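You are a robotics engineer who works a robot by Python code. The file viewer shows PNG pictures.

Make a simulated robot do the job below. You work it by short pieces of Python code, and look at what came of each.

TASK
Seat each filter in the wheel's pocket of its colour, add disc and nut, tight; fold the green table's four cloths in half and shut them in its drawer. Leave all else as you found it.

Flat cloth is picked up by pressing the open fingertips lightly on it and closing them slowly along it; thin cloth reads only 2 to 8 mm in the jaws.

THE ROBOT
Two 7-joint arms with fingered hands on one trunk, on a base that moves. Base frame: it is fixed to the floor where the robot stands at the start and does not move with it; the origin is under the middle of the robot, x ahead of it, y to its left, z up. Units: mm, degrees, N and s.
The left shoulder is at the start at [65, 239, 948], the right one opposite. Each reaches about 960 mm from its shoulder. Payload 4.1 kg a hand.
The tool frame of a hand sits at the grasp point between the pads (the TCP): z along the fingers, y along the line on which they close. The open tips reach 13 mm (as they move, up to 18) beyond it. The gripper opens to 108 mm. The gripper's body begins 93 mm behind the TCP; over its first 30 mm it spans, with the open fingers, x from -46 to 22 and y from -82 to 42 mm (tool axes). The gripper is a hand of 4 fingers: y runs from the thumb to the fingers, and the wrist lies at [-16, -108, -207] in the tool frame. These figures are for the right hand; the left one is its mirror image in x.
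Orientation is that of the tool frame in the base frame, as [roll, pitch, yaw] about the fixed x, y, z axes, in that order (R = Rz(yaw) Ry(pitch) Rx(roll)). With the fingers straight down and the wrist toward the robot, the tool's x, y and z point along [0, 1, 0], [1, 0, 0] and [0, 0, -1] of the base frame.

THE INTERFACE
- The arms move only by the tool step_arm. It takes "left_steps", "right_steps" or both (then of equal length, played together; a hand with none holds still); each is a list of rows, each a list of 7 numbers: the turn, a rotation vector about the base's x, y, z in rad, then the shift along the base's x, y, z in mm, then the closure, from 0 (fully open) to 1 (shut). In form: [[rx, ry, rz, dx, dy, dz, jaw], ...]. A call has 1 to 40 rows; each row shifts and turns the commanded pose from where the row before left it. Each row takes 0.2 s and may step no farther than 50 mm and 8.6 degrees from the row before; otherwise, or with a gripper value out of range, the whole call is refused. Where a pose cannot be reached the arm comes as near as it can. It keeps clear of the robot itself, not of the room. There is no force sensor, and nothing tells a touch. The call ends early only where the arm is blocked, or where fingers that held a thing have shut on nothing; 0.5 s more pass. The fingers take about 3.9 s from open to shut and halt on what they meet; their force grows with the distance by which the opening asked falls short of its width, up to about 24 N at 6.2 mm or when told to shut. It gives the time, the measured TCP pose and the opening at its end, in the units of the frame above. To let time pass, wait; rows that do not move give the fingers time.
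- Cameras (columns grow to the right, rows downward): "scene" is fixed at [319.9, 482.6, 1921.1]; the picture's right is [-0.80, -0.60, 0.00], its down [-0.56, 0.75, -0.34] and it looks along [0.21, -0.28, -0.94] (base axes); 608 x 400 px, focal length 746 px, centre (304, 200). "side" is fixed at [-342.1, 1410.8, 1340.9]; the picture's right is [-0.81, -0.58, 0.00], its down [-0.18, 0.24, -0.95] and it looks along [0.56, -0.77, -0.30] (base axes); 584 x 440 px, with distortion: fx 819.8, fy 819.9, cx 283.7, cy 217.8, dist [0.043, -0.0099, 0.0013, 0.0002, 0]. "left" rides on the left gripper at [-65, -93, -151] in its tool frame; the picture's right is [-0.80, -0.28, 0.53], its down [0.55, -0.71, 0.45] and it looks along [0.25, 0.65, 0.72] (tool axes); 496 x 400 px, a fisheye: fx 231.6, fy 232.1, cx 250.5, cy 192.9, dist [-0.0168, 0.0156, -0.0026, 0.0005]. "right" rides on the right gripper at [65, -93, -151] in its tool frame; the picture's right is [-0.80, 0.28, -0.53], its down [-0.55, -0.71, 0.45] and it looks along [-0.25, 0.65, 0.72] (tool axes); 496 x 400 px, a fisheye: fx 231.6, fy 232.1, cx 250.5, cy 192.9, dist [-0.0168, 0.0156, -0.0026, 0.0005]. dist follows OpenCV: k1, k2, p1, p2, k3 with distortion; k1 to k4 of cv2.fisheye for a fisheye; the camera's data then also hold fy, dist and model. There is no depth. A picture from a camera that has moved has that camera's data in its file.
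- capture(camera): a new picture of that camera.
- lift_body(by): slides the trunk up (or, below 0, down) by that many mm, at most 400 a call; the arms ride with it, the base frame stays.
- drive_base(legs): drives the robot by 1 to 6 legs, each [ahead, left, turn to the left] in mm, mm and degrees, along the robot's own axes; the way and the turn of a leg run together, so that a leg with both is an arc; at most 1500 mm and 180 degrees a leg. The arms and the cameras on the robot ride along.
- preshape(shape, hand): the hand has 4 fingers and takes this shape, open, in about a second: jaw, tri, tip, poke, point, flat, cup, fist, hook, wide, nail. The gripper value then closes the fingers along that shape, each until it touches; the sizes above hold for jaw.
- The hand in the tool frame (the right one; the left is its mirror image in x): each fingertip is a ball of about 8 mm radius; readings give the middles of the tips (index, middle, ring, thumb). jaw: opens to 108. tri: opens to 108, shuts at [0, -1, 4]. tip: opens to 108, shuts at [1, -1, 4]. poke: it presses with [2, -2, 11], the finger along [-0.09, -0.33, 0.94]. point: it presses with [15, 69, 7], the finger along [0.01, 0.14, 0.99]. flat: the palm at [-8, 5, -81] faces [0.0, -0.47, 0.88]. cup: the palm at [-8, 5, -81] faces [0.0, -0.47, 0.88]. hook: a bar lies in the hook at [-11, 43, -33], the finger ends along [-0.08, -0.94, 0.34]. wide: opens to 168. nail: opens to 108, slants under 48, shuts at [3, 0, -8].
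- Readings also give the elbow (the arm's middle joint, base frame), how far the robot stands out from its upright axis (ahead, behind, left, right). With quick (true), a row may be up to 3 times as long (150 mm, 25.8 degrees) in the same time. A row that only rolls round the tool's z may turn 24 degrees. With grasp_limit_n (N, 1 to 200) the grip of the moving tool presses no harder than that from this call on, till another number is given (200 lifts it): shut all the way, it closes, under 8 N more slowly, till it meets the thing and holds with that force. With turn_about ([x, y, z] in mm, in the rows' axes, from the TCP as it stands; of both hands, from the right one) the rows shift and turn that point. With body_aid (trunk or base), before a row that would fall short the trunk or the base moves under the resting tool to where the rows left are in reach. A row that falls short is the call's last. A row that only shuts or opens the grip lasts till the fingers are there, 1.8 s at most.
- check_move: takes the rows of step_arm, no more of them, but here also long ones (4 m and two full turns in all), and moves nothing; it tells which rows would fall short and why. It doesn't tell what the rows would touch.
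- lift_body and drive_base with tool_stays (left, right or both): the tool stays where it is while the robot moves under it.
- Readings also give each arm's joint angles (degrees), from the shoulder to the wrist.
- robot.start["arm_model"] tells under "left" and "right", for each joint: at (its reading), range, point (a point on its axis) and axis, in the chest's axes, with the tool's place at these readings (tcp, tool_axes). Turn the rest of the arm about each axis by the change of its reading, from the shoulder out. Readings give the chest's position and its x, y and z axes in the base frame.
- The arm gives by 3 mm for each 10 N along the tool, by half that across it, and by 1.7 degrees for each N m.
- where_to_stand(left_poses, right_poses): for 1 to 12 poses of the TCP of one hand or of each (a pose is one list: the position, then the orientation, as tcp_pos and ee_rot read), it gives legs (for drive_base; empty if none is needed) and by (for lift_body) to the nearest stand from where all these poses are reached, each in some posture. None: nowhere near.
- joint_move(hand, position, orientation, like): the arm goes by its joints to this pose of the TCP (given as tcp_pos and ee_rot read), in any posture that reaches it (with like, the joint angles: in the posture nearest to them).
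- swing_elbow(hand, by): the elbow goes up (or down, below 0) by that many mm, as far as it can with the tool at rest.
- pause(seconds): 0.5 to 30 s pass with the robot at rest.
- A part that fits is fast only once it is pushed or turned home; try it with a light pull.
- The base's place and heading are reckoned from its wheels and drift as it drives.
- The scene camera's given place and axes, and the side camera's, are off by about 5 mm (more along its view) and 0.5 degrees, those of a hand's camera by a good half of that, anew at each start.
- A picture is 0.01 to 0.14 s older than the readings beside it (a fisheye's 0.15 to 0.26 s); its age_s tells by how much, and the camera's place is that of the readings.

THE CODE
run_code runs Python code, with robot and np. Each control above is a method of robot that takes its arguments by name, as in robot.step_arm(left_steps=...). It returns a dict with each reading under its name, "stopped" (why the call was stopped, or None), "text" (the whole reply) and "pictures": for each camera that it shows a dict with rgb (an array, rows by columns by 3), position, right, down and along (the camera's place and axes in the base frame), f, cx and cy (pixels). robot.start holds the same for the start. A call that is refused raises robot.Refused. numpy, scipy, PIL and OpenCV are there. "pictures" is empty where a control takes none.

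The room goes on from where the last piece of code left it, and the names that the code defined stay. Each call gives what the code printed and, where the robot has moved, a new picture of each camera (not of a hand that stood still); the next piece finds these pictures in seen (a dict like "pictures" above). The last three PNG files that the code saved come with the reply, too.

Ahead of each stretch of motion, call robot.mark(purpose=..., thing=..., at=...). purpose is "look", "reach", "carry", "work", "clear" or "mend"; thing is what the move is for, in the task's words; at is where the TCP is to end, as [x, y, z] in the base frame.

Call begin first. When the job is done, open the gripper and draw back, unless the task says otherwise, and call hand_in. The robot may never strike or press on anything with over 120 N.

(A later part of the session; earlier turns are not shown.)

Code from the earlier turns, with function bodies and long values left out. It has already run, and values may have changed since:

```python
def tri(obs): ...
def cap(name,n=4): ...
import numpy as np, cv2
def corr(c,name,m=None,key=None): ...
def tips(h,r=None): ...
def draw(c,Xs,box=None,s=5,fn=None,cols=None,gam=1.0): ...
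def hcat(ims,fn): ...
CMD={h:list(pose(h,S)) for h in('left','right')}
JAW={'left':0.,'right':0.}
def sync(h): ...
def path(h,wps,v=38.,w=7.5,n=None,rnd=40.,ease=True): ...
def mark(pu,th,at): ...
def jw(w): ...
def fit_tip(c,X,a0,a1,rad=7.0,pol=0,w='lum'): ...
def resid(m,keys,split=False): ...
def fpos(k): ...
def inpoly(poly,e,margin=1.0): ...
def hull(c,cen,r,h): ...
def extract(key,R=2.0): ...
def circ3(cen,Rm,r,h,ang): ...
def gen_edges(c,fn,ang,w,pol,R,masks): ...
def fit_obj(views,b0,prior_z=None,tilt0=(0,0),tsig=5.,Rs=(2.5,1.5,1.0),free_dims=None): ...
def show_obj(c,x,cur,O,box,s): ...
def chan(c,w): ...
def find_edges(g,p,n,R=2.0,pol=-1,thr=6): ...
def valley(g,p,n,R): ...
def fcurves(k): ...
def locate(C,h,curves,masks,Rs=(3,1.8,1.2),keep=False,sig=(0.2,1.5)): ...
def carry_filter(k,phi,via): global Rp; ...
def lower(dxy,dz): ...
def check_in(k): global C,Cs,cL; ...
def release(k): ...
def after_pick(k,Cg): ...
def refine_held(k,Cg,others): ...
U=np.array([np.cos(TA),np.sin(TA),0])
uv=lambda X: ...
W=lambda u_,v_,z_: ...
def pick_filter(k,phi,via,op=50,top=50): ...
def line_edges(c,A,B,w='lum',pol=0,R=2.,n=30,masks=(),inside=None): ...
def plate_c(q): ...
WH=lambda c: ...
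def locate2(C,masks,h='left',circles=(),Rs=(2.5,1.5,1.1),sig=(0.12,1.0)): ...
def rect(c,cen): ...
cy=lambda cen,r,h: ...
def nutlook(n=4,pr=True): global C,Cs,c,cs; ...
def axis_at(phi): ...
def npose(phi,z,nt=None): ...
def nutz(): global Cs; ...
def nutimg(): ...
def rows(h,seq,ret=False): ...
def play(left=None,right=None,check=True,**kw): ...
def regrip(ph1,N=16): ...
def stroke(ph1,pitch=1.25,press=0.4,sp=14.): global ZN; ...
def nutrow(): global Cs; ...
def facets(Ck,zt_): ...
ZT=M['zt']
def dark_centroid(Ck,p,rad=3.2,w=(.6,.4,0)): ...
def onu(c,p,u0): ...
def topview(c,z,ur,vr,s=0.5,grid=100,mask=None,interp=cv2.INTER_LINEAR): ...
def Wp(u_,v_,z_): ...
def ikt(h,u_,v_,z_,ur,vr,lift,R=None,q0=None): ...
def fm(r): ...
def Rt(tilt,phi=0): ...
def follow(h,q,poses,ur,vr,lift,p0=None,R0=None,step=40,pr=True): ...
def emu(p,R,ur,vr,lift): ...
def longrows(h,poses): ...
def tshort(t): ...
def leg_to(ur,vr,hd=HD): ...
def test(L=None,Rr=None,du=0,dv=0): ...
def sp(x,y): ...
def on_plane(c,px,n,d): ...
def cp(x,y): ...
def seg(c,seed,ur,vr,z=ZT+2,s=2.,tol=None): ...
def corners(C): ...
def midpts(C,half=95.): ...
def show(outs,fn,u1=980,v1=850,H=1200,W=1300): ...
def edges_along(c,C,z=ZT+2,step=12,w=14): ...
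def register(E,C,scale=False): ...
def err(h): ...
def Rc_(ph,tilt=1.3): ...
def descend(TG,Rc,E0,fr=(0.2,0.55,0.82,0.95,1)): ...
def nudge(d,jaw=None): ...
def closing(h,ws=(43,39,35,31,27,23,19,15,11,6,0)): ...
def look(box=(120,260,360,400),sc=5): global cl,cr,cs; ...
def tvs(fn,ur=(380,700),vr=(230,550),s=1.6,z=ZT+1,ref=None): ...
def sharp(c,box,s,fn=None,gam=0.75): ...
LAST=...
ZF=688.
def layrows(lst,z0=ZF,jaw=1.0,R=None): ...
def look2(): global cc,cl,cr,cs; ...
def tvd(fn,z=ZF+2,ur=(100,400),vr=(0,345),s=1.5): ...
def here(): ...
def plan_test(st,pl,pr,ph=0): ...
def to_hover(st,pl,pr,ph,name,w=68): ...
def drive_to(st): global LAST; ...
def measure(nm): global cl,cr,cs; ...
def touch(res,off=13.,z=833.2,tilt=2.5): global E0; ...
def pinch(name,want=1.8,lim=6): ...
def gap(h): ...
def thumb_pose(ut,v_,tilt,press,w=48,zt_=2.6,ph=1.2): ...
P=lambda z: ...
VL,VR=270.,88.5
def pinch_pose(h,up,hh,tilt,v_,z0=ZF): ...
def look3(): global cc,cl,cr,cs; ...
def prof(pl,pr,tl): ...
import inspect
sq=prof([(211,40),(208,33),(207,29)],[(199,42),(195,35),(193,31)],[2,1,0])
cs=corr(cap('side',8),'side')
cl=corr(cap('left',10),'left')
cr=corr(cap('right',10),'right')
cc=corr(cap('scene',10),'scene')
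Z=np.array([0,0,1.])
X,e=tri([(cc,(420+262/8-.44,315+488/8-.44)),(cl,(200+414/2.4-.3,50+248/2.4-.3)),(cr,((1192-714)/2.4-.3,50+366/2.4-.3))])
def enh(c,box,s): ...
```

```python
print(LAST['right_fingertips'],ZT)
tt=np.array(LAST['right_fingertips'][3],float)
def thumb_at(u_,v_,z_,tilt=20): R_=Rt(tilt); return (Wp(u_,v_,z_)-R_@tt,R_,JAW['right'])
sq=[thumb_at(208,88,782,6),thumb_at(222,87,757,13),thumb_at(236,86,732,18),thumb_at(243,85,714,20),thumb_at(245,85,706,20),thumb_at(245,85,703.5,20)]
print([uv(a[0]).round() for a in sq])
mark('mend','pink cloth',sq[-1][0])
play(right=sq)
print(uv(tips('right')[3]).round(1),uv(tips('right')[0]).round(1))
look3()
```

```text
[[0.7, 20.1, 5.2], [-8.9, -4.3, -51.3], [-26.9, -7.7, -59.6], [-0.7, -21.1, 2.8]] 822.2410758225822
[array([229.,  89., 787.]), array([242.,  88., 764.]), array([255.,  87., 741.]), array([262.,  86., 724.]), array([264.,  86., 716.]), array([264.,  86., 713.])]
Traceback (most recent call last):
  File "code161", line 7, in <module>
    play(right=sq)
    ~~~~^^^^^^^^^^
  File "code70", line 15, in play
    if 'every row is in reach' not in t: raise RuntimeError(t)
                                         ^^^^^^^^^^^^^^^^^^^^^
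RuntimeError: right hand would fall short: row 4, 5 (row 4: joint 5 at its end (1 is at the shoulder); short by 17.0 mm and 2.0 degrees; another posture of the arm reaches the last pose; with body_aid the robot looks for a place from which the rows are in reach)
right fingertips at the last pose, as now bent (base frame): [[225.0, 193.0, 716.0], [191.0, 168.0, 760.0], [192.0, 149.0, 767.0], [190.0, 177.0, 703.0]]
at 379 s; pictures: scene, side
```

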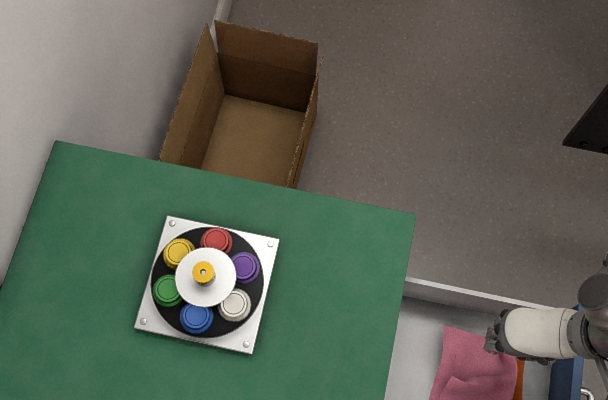

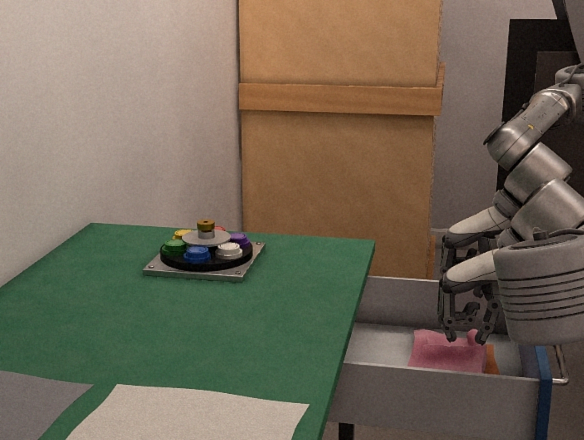

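```python
sq=[thumb_at(200,88,782,2),thumb_at(211,87,757,4),thumb_at(221,86,732,6),thumb_at(226,85,714,8),thumb_at(227,85,706,8),thumb_at(227,85,703,8)]
test(None,sq+[thumb_at(249,72,703,8)]) if False else None
mark('mend','pink cloth',sq[-1][0])
play(right=sq)
print(uv(tips('right')[3]).round(1),uv(tips('right')[0]).round(1))
look3()
```

```text
right t 380.5 p [191.7 178.2 708.6] err [ 0.1 -0.4 -0.1] rerr [0.28 0.13 0.12] phi 24.0 w 23.1 el [100.0, -202.0, 1028.0] q [55.5, 64.7, -73.0, 120.8, -154.3, 65.9, -95.8]
[227.   84.5 702.9] [268.1  86.  706.3]
left 40.7 [214.7 270.6 801.1] [-0.8  0.3  0.7] elb [ 140.  627. 1028.]
right 41.3 [247.5  85.2 708.6] [ 0.1 -0.4 -0.1] elb [  10. -225. 1028.]
at 381 s; pictures: scene, right, side, h.png, s.png
```

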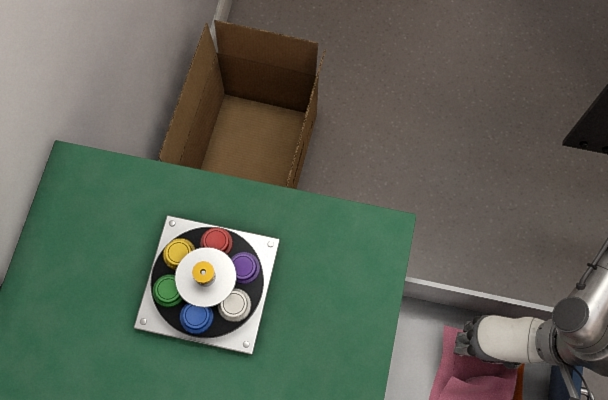

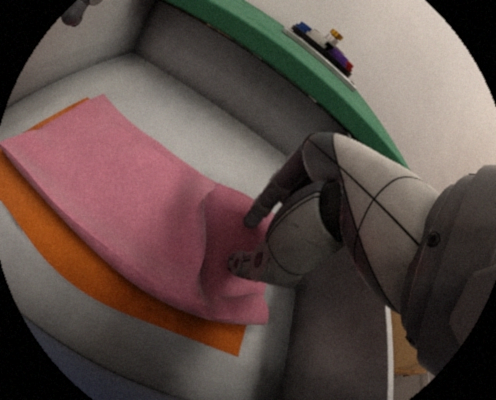

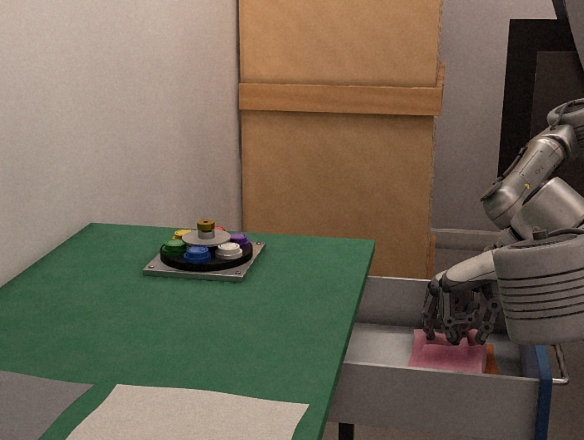

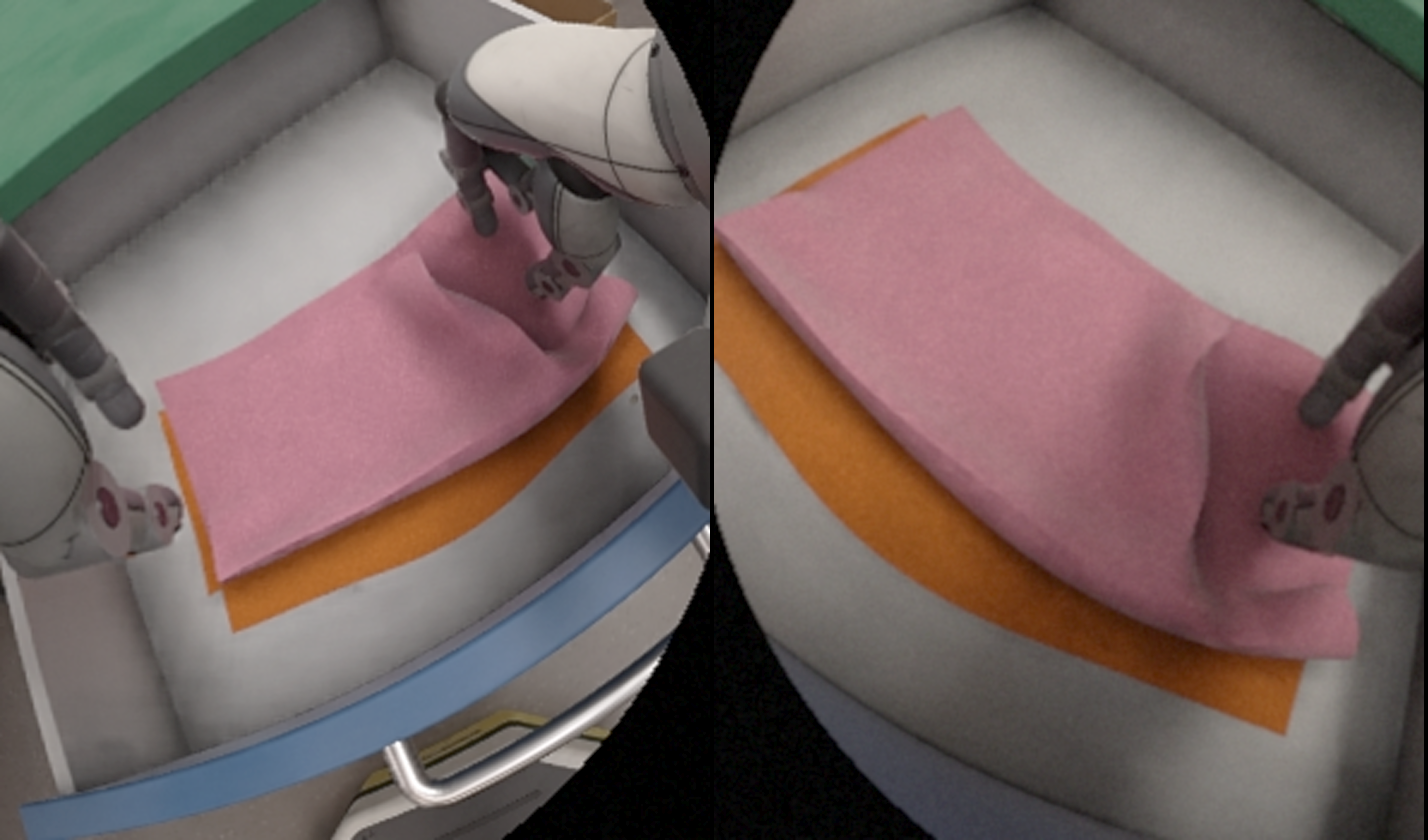

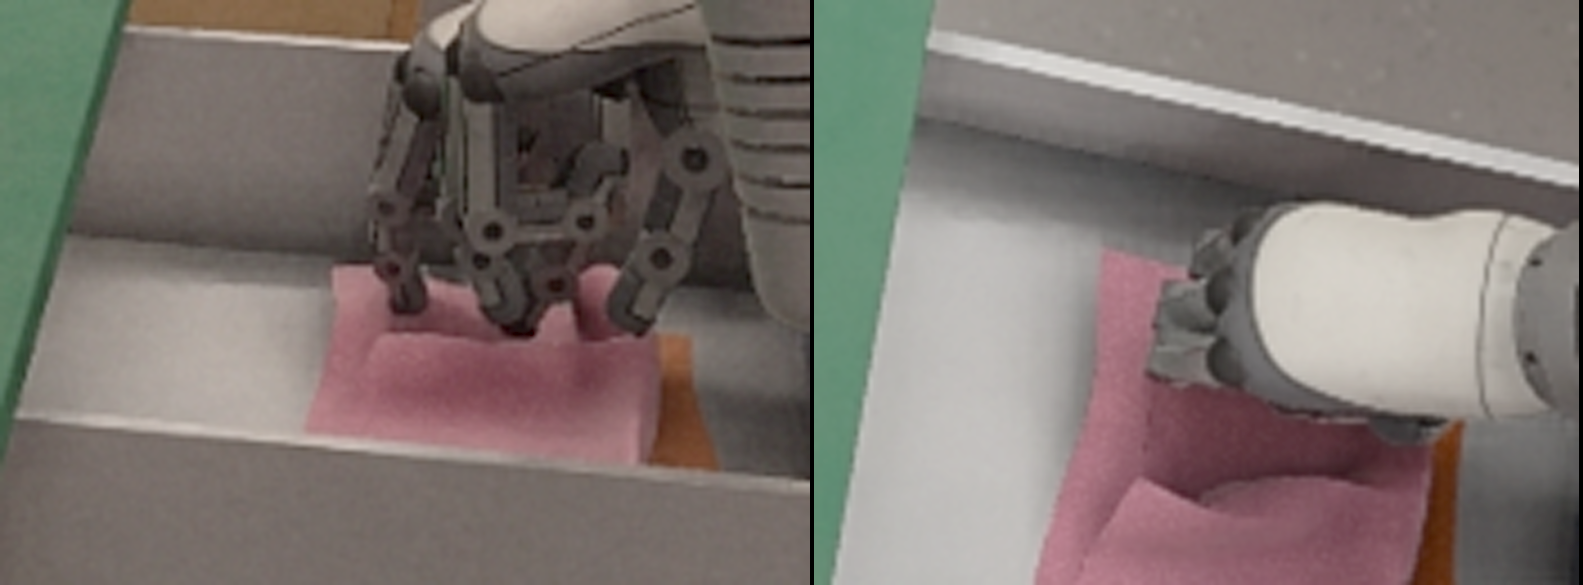

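```python
ref=(cl,cr,cc,cs)
sq=[thumb_at(227,85,700.5,7),thumb_at(229,83.5,700.3,7),thumb_at(232,81.5,700.3,7),thumb_at(235,79.5,700.3,7)]
play(right=sq)
print(uv(tips('right')[3]).round(1),uv(tips('right')[0]).round(1))
look3()
```

```text
right t 381.6 p [201.2 176.8 706. ] err [-0.  -0.1  0.3] rerr [0.06 0.13 0.12] phi 24.0 w 23.1 el [102.0, -201.0, 1031.0] q [56.1, 64.8, -73.3, 118.4, -152.2, 64.0, -97.6]
[235.   79.4 700.7] [276.2  80.9 703.3]
left 40.7 [214.7 270.6 801.1] [-0.8  0.3  0.7] elb [ 140.  627. 1028.]
right 41.3 [255.6  80.1 706. ] [-0.  -0.1  0.3] elb [  12. -225. 1031.]
at 382 s; pictures: scene, right, side, h.png, s.png
```

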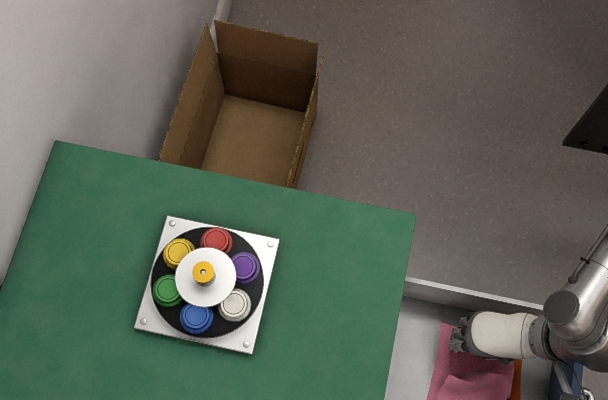

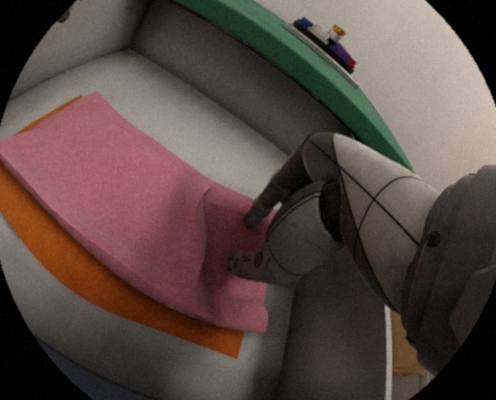

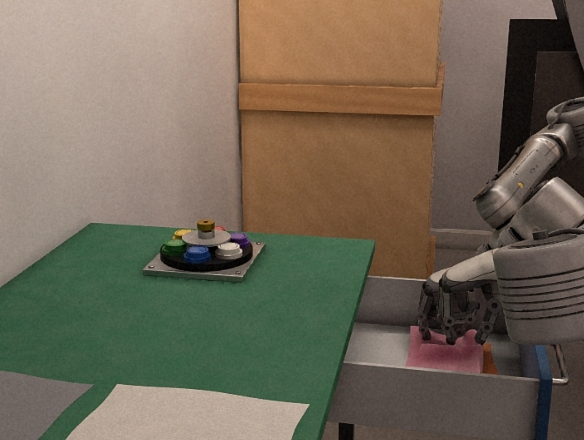

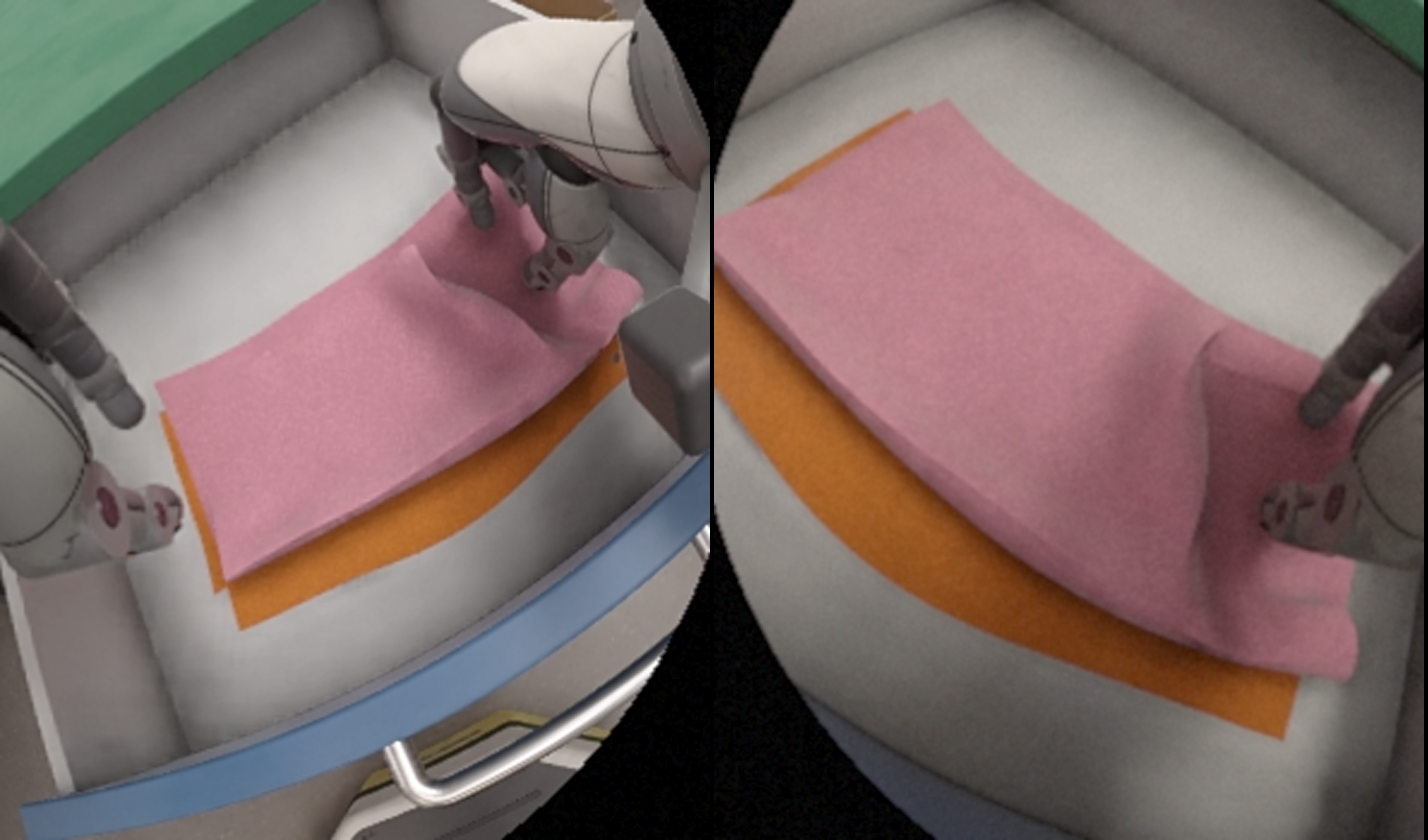

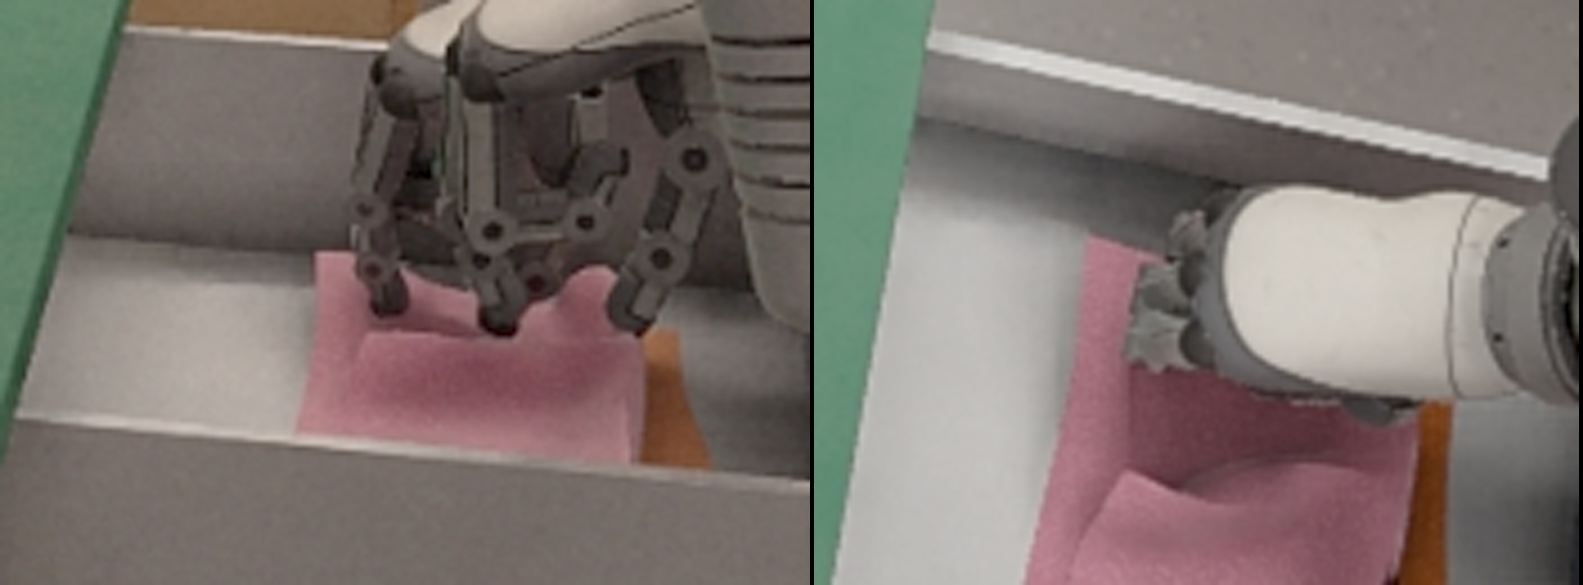

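```python
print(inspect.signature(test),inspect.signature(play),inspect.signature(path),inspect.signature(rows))
tvd('c.png',z=ZF+10,ur=(140,340),vr=(20,320),s=1.7)
def tip_at(h,i,u_,v_,z_,ph,tilt,w):
    R_=Rc_(ph,tilt); sg=1 if h=='right' else -1
    t=np.array([0.7*sg,w/2+7.1,5.2]) if i==0 else np.array([-0.7*sg,-(w/2+8.1),2.8])
    return (Wp(u_,v_,z_)-R_@t,R_,jw(w))
SR=[tip_at('right',3,237,79,706,2,7,26),tip_at('right',3,241,79,716,10,7,22),tip_at('right',3,245,79,720,18,7,18),tip_at('right',3,249,79,720,26,8,14),tip_at('right',3,252,79,718,34,9,12),tip_at('right',3,254,79,714,41,10,10),tip_at('right',3,255,79,708,46,10,10),tip_at('right',3,255,79,703,46,10,10),tip_at('right',3,255,79,701,46,10,10)]
SL=[tip_at('left',0,233,266,795,-5,0,26),tip_at('left',0,230,255,790,-13,0,24),tip_at('left',0,226,238,782,-21,-1,22),tip_at('left',0,220,215,770,-29,-2,20),tip_at('left',0,214,190,755,-37,-3,18),tip_at('left',0,208,166,738,-45,-4,16),tip_at('left',0,204,148,720,-52,-4,16),tip_at('left',0,203,142,706,-55,-4,16),tip_at('left',0,203,142,699.5,-55,-4,16)]
print(test(SL,SR))
```

```text
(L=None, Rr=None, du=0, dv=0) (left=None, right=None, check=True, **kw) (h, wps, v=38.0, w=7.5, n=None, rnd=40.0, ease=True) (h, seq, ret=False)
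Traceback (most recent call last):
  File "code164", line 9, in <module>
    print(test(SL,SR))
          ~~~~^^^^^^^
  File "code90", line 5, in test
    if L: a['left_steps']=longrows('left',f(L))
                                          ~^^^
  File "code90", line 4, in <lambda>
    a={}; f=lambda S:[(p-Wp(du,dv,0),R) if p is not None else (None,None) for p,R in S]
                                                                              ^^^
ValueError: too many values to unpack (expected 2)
at 382 s; pictures: c.png
```

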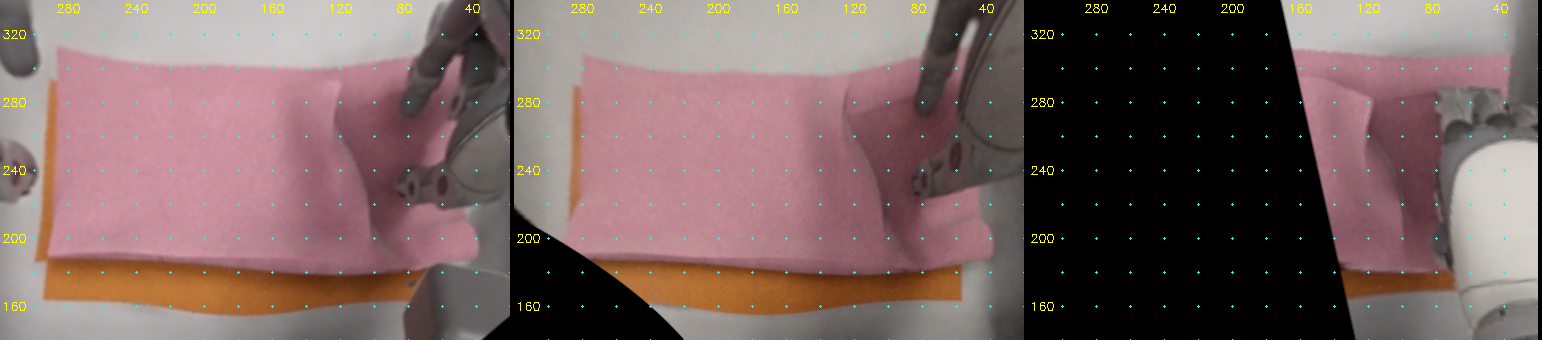

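```python
def chk(L=None,Rr=None):
    a={}
    if L: a['left_steps']=rows('left',L)
    if Rr: a['right_steps']=rows('right',Rr)
    return robot.check_move(**a)['text']
sv={h:[CMD[h][0].copy(),CMD[h][1].copy()] for h in CMD}; sj=dict(JAW)
r_=rows('right',SR); print(type(r_),np.round(r_[0],2)); print(all(np.allclose(sv[h][0],CMD[h][0]) for h in CMD),sj==JAW)
SR2=SR+[tip_at('right',3,277,62,701,46,10,10)]
print(chk(SL+[SL[-1]],SR2))
```

```text
<class 'list'> [0.   0.   0.04 1.7  1.   5.7  0.76]
True True
every row is in reach
left fingertips at the last pose, as now bent (base frame): [[132.0, 210.0, 700.0], [119.0, 228.0, 757.0], [126.0, 245.0, 766.0], [97.0, 232.0, 705.0]]
right fingertips at the last pose, as now bent (base frame): [[239.0, 200.0, 705.0], [236.0, 165.0, 756.0], [251.0, 154.0, 764.0], [225.0, 161.0, 700.0]]
at 382 s; pictures: scene, side
```

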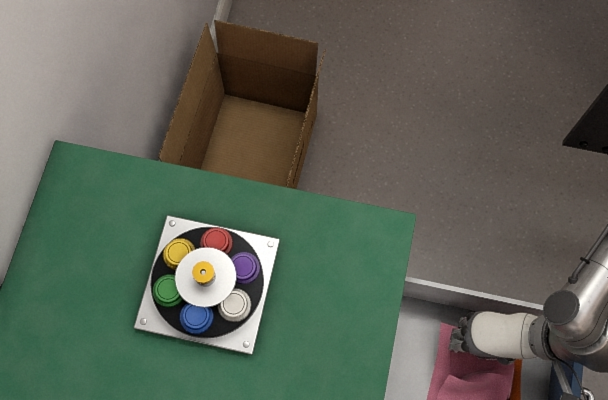

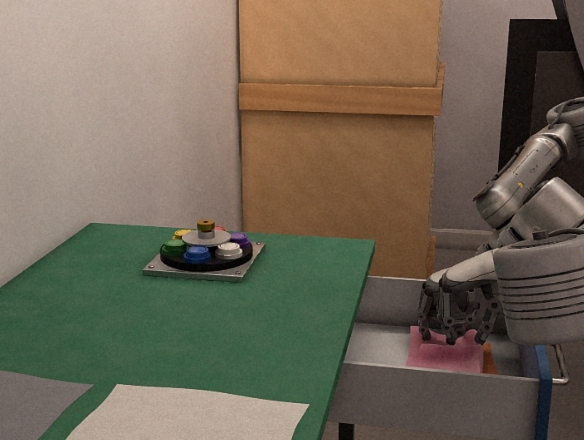

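```python
SR=[tip_at('right',3,236,79,706,1,7,26),tip_at('right',3,240,79,716,9,7,22),tip_at('right',3,244,79,720,17,6,18),tip_at('right',3,248,79,720,25,6,14),tip_at('right',3,251,79,718,33,6,10),tip_at('right',3,253,79,714,40,6,8),tip_at('right',3,254,79,710,44,6,8),tip_at('right',3,254,79,704,44,6,8),tip_at('right',3,254,79,701,44,6,8)]
SL[-1]=tip_at('left',0,203,142,698.8,-55,-4,16)
mark('mend','pink cloth',SL[-1][0])
play(left=SL,right=SR)
for h in ('left','right'): print(h,uv(tips(h)[0]).round(1),uv(tips(h)[3]).round(1))
def look4():
    global cl,cr,cs,cc
    for h in ('left','right'): print(h,uv(tips(h)[0]).round(1),uv(tips(h)[3]).round(1),err(h).round(1))
    cs=corr(cap('side',4),'side'); cc=corr(cap('scene',4),'scene'); cl=corr(cap('left',4),'left'); cr=corr(cap('right',4),'right')
    hcat([draw(cl,[],box=(170,100,450,400),s=2.7,gam=0.7),draw(cr,[],box=(50,100,330,400),s=2.7,gam=0.7)],'h.png')
    hcat([sharp(cc,(420,305,530,400),7),sharp(cs,(395,295,505,380),7)],'s.png')
look4()
```

```text
left t 384.5 p [114.8 220.7 705.9] err [-1.   0.4  0.9] rerr [ 0.06 -0.08  0.21] phi -30.9 w 13.9 el [-100.0, 582.0, 1009.0] q [75.8, 22.4, -96.1, 107.6, 38.2, -52.3, 65.0]
right t 384.5 p [203.5 186.  705.7] err [-0.5 -0.3  0.7] rerr [ 0.09  0.27 -0.19] phi 67.7 w 6.8 el [120.0, -172.0, 1137.0] q [81.8, 67.4, -112.6, 101.2, -112.4, 7.0, -153.6]
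left [203.6 143.3 700.3] [184.6 168.8 703.2]
right [270.2  97.2 701.7] [253.3  78.4 701.5]
left [203.6 143.3 700.3] [184.6 168.8 703.2] [-1.   0.4  0.9]
right [270.2  97.2 701.7] [253.3  78.4 701.5] [-0.5 -0.3  0.7]
at 385 s; pictures: scene, right, left, side, h.png, s.png
```

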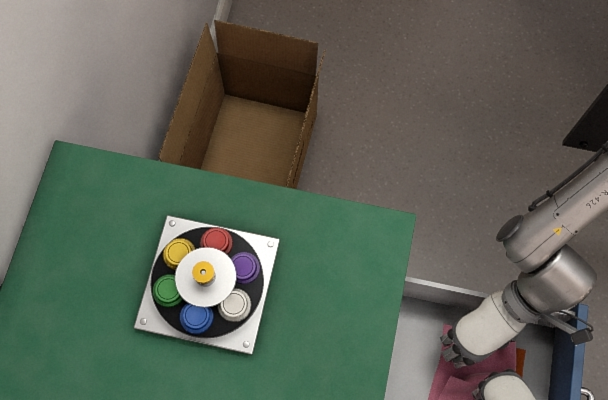

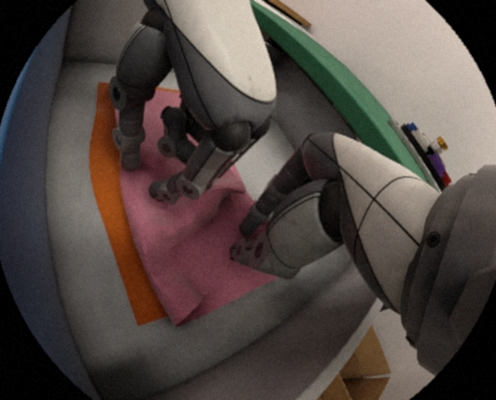

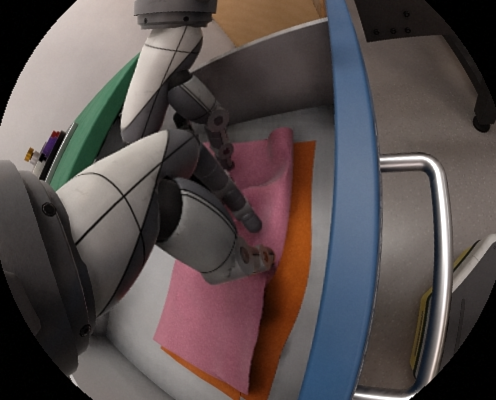

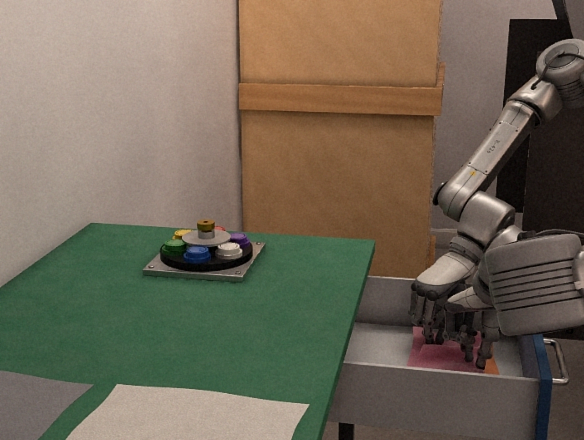

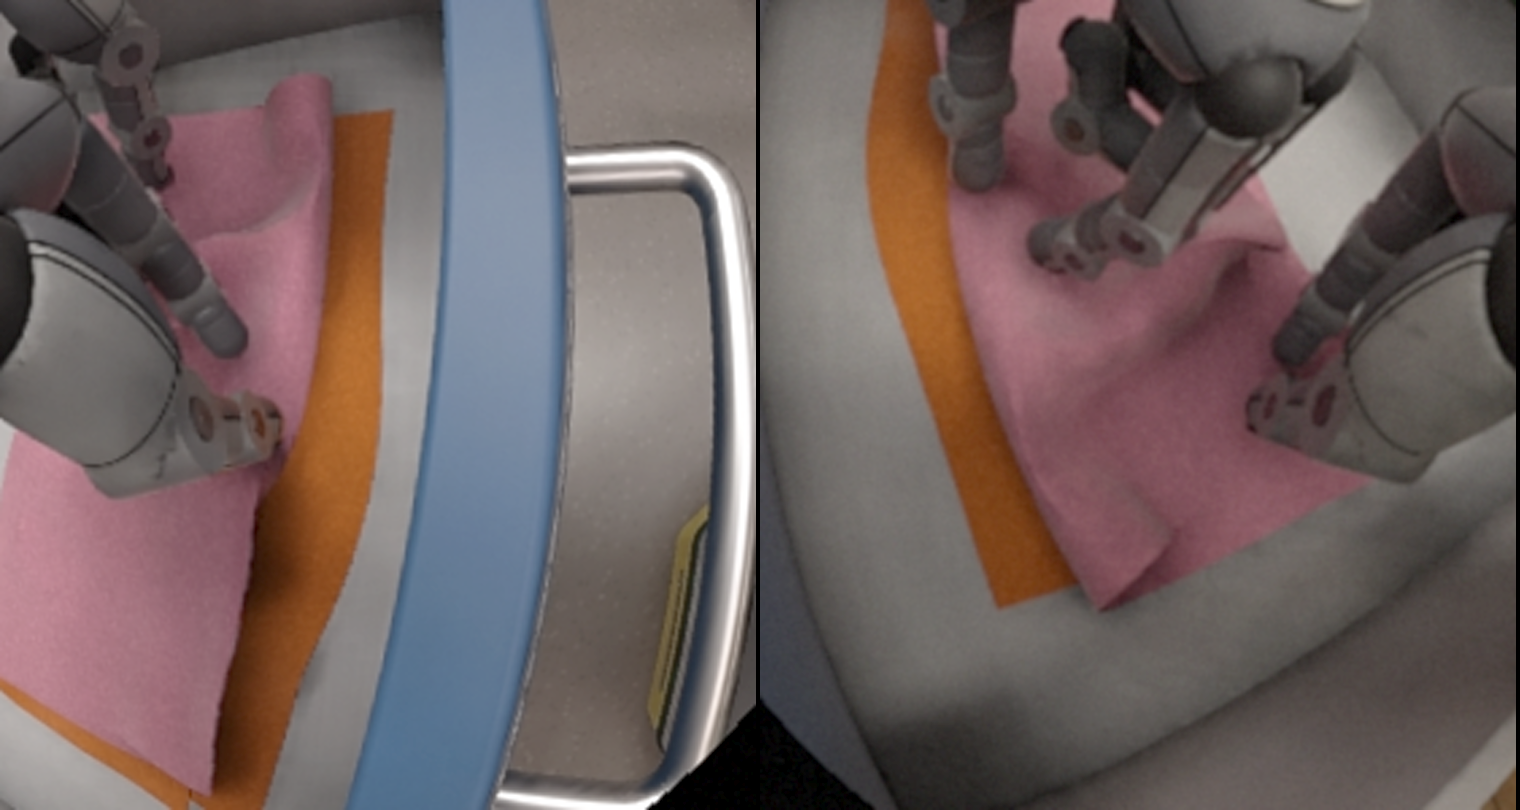

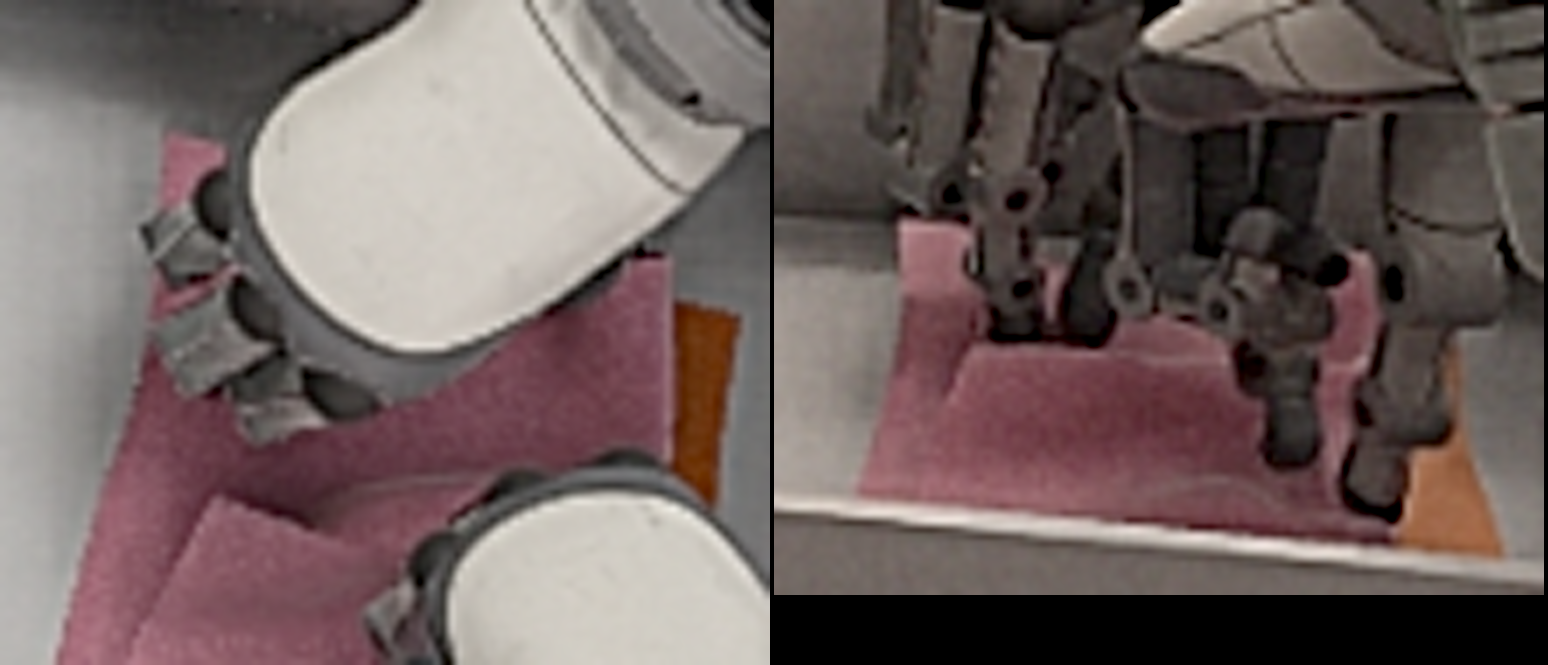

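```python
pl_=tip_at('left',0,203,142,697.0,-55,-4,16)
SR=[tip_at('right',3,254+d*0.7,79-d*0.7,700.6,44,7,8) for d in (0,2,5,8,11,14)]
play(left=[pl_]*6,right=SR)
look4()
```

```text
left t 386.1 p [115.2 220.9 704. ] err [-0.6  0.6  0.8] rerr [ 0.06 -0.08  0.21] phi -30.9 w 13.9 el [-100.0, 582.0, 1008.0] q [75.6, 22.2, -96.2, 107.3, 38.0, -52.2, 64.9]
right t 386.1 p [216.4 181.5 705.5] err [-0.5  0.3  0.6] rerr [ 0.29  0.22 -0.19] phi 67.7 w 6.8 el [123.0, -158.0, 1153.0] q [86.2, 65.8, -119.3, 99.2, -116.1, 1.7, -147.4]
left [204.  143.3 698.4] [184.7 168.  702.5] [-0.6  0.6  0.8]
right [280.2  87.9 701.8] [263.3  69.1 701. ] [-0.5  0.3  0.6]
at 386 s; pictures: scene, right, side, h.png, s.png
```

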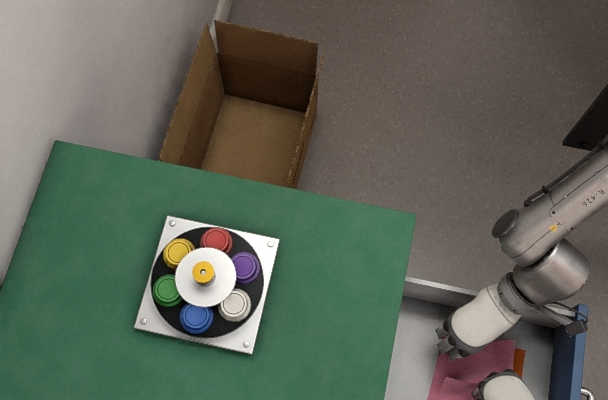

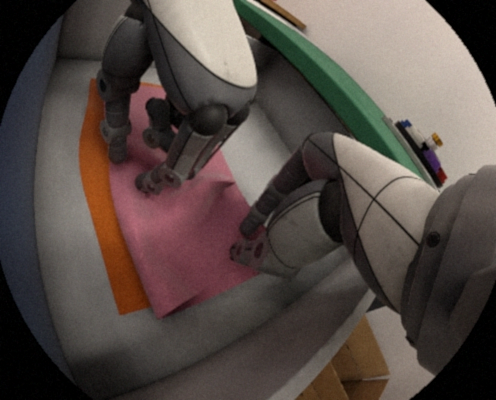

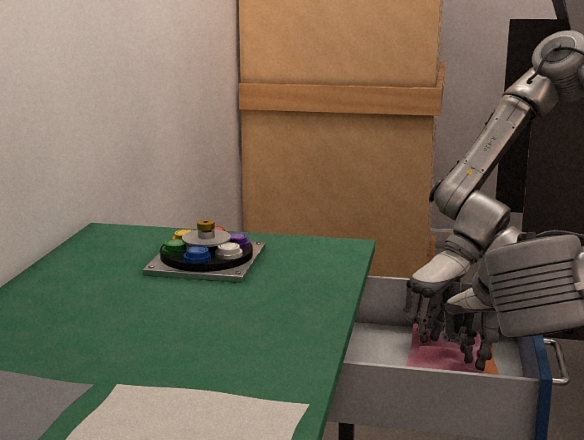

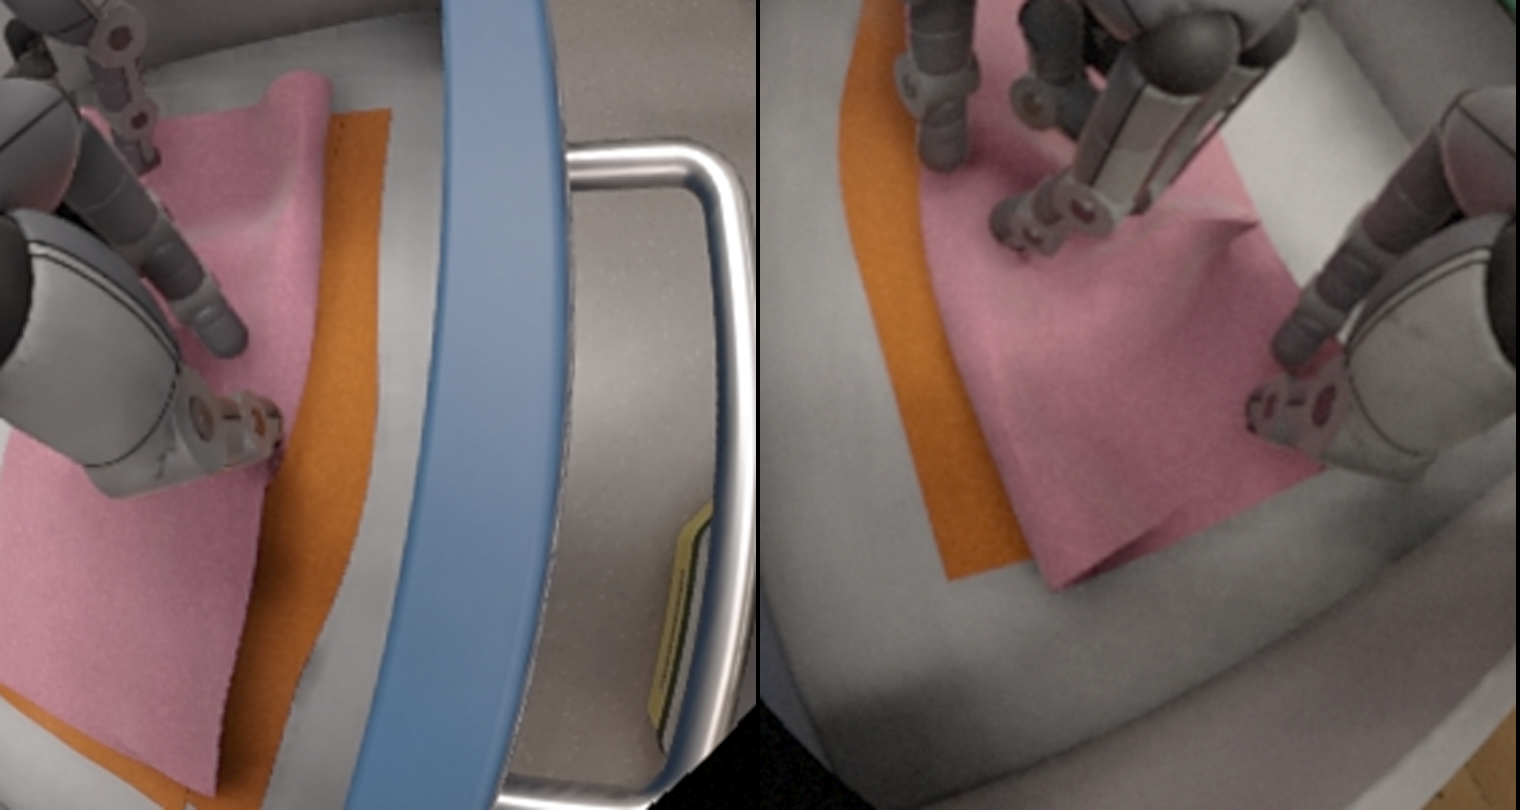

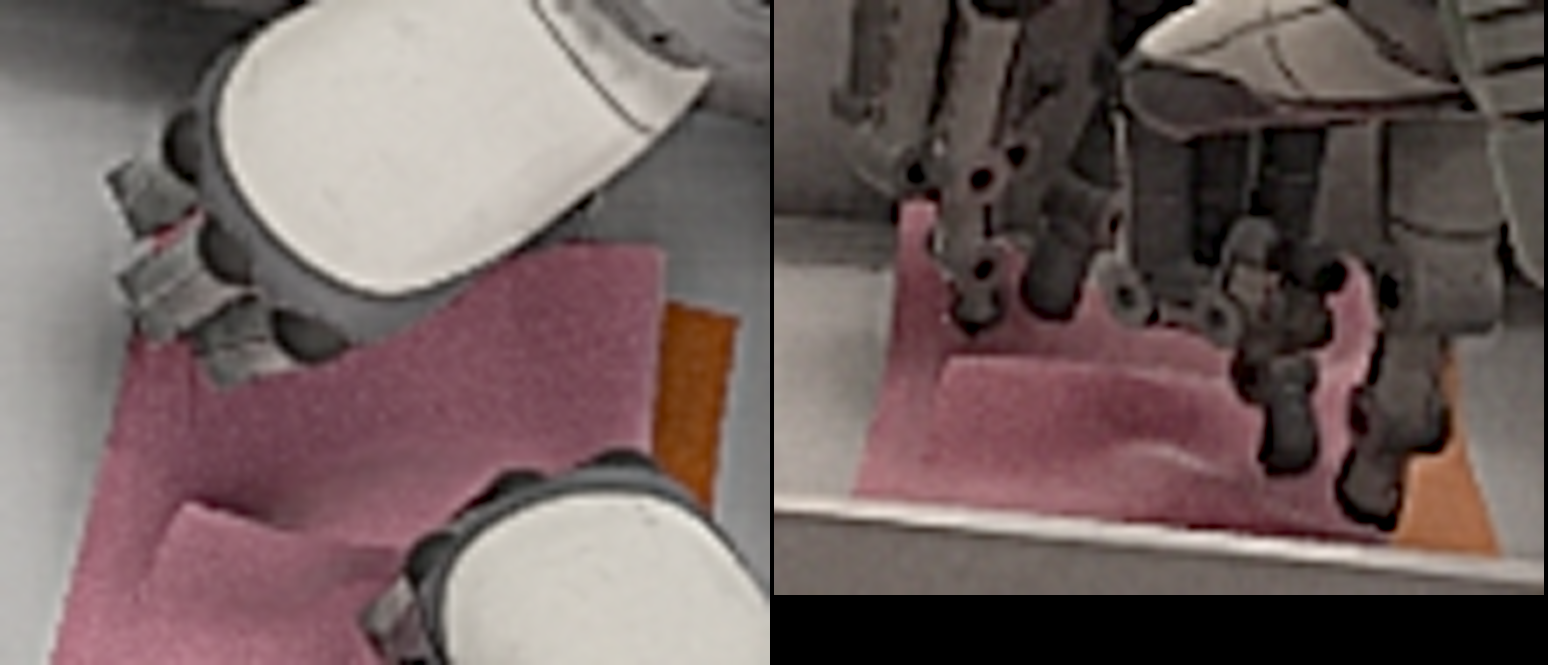

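```python
SR=[tip_at('right',3,263.8+d*0.65,69.2-d*0.76,700.6,44,7,8) for d in (3,6,9,11)]
play(right=SR)
look4()
```

```text
right t 387.4 p [225.9 176.5 704.8] err [-0.9 -0.  -0.1] rerr [ 0.2   0.25 -0.19] phi 67.7 w 6.8 el [126.0, -145.0, 1165.0] q [89.5, 64.2, -124.7, 97.4, -116.0, -2.0, -145.2]
left [203.9 143.3 698.4] [184.6 168.  702.5] [-0.7  0.5  0.8]
right [286.9  79.5 701.1] [270.   60.7 700.4] [-0.9 -0.  -0.1]
at 388 s; pictures: scene, right, side, h.png, s.png
```

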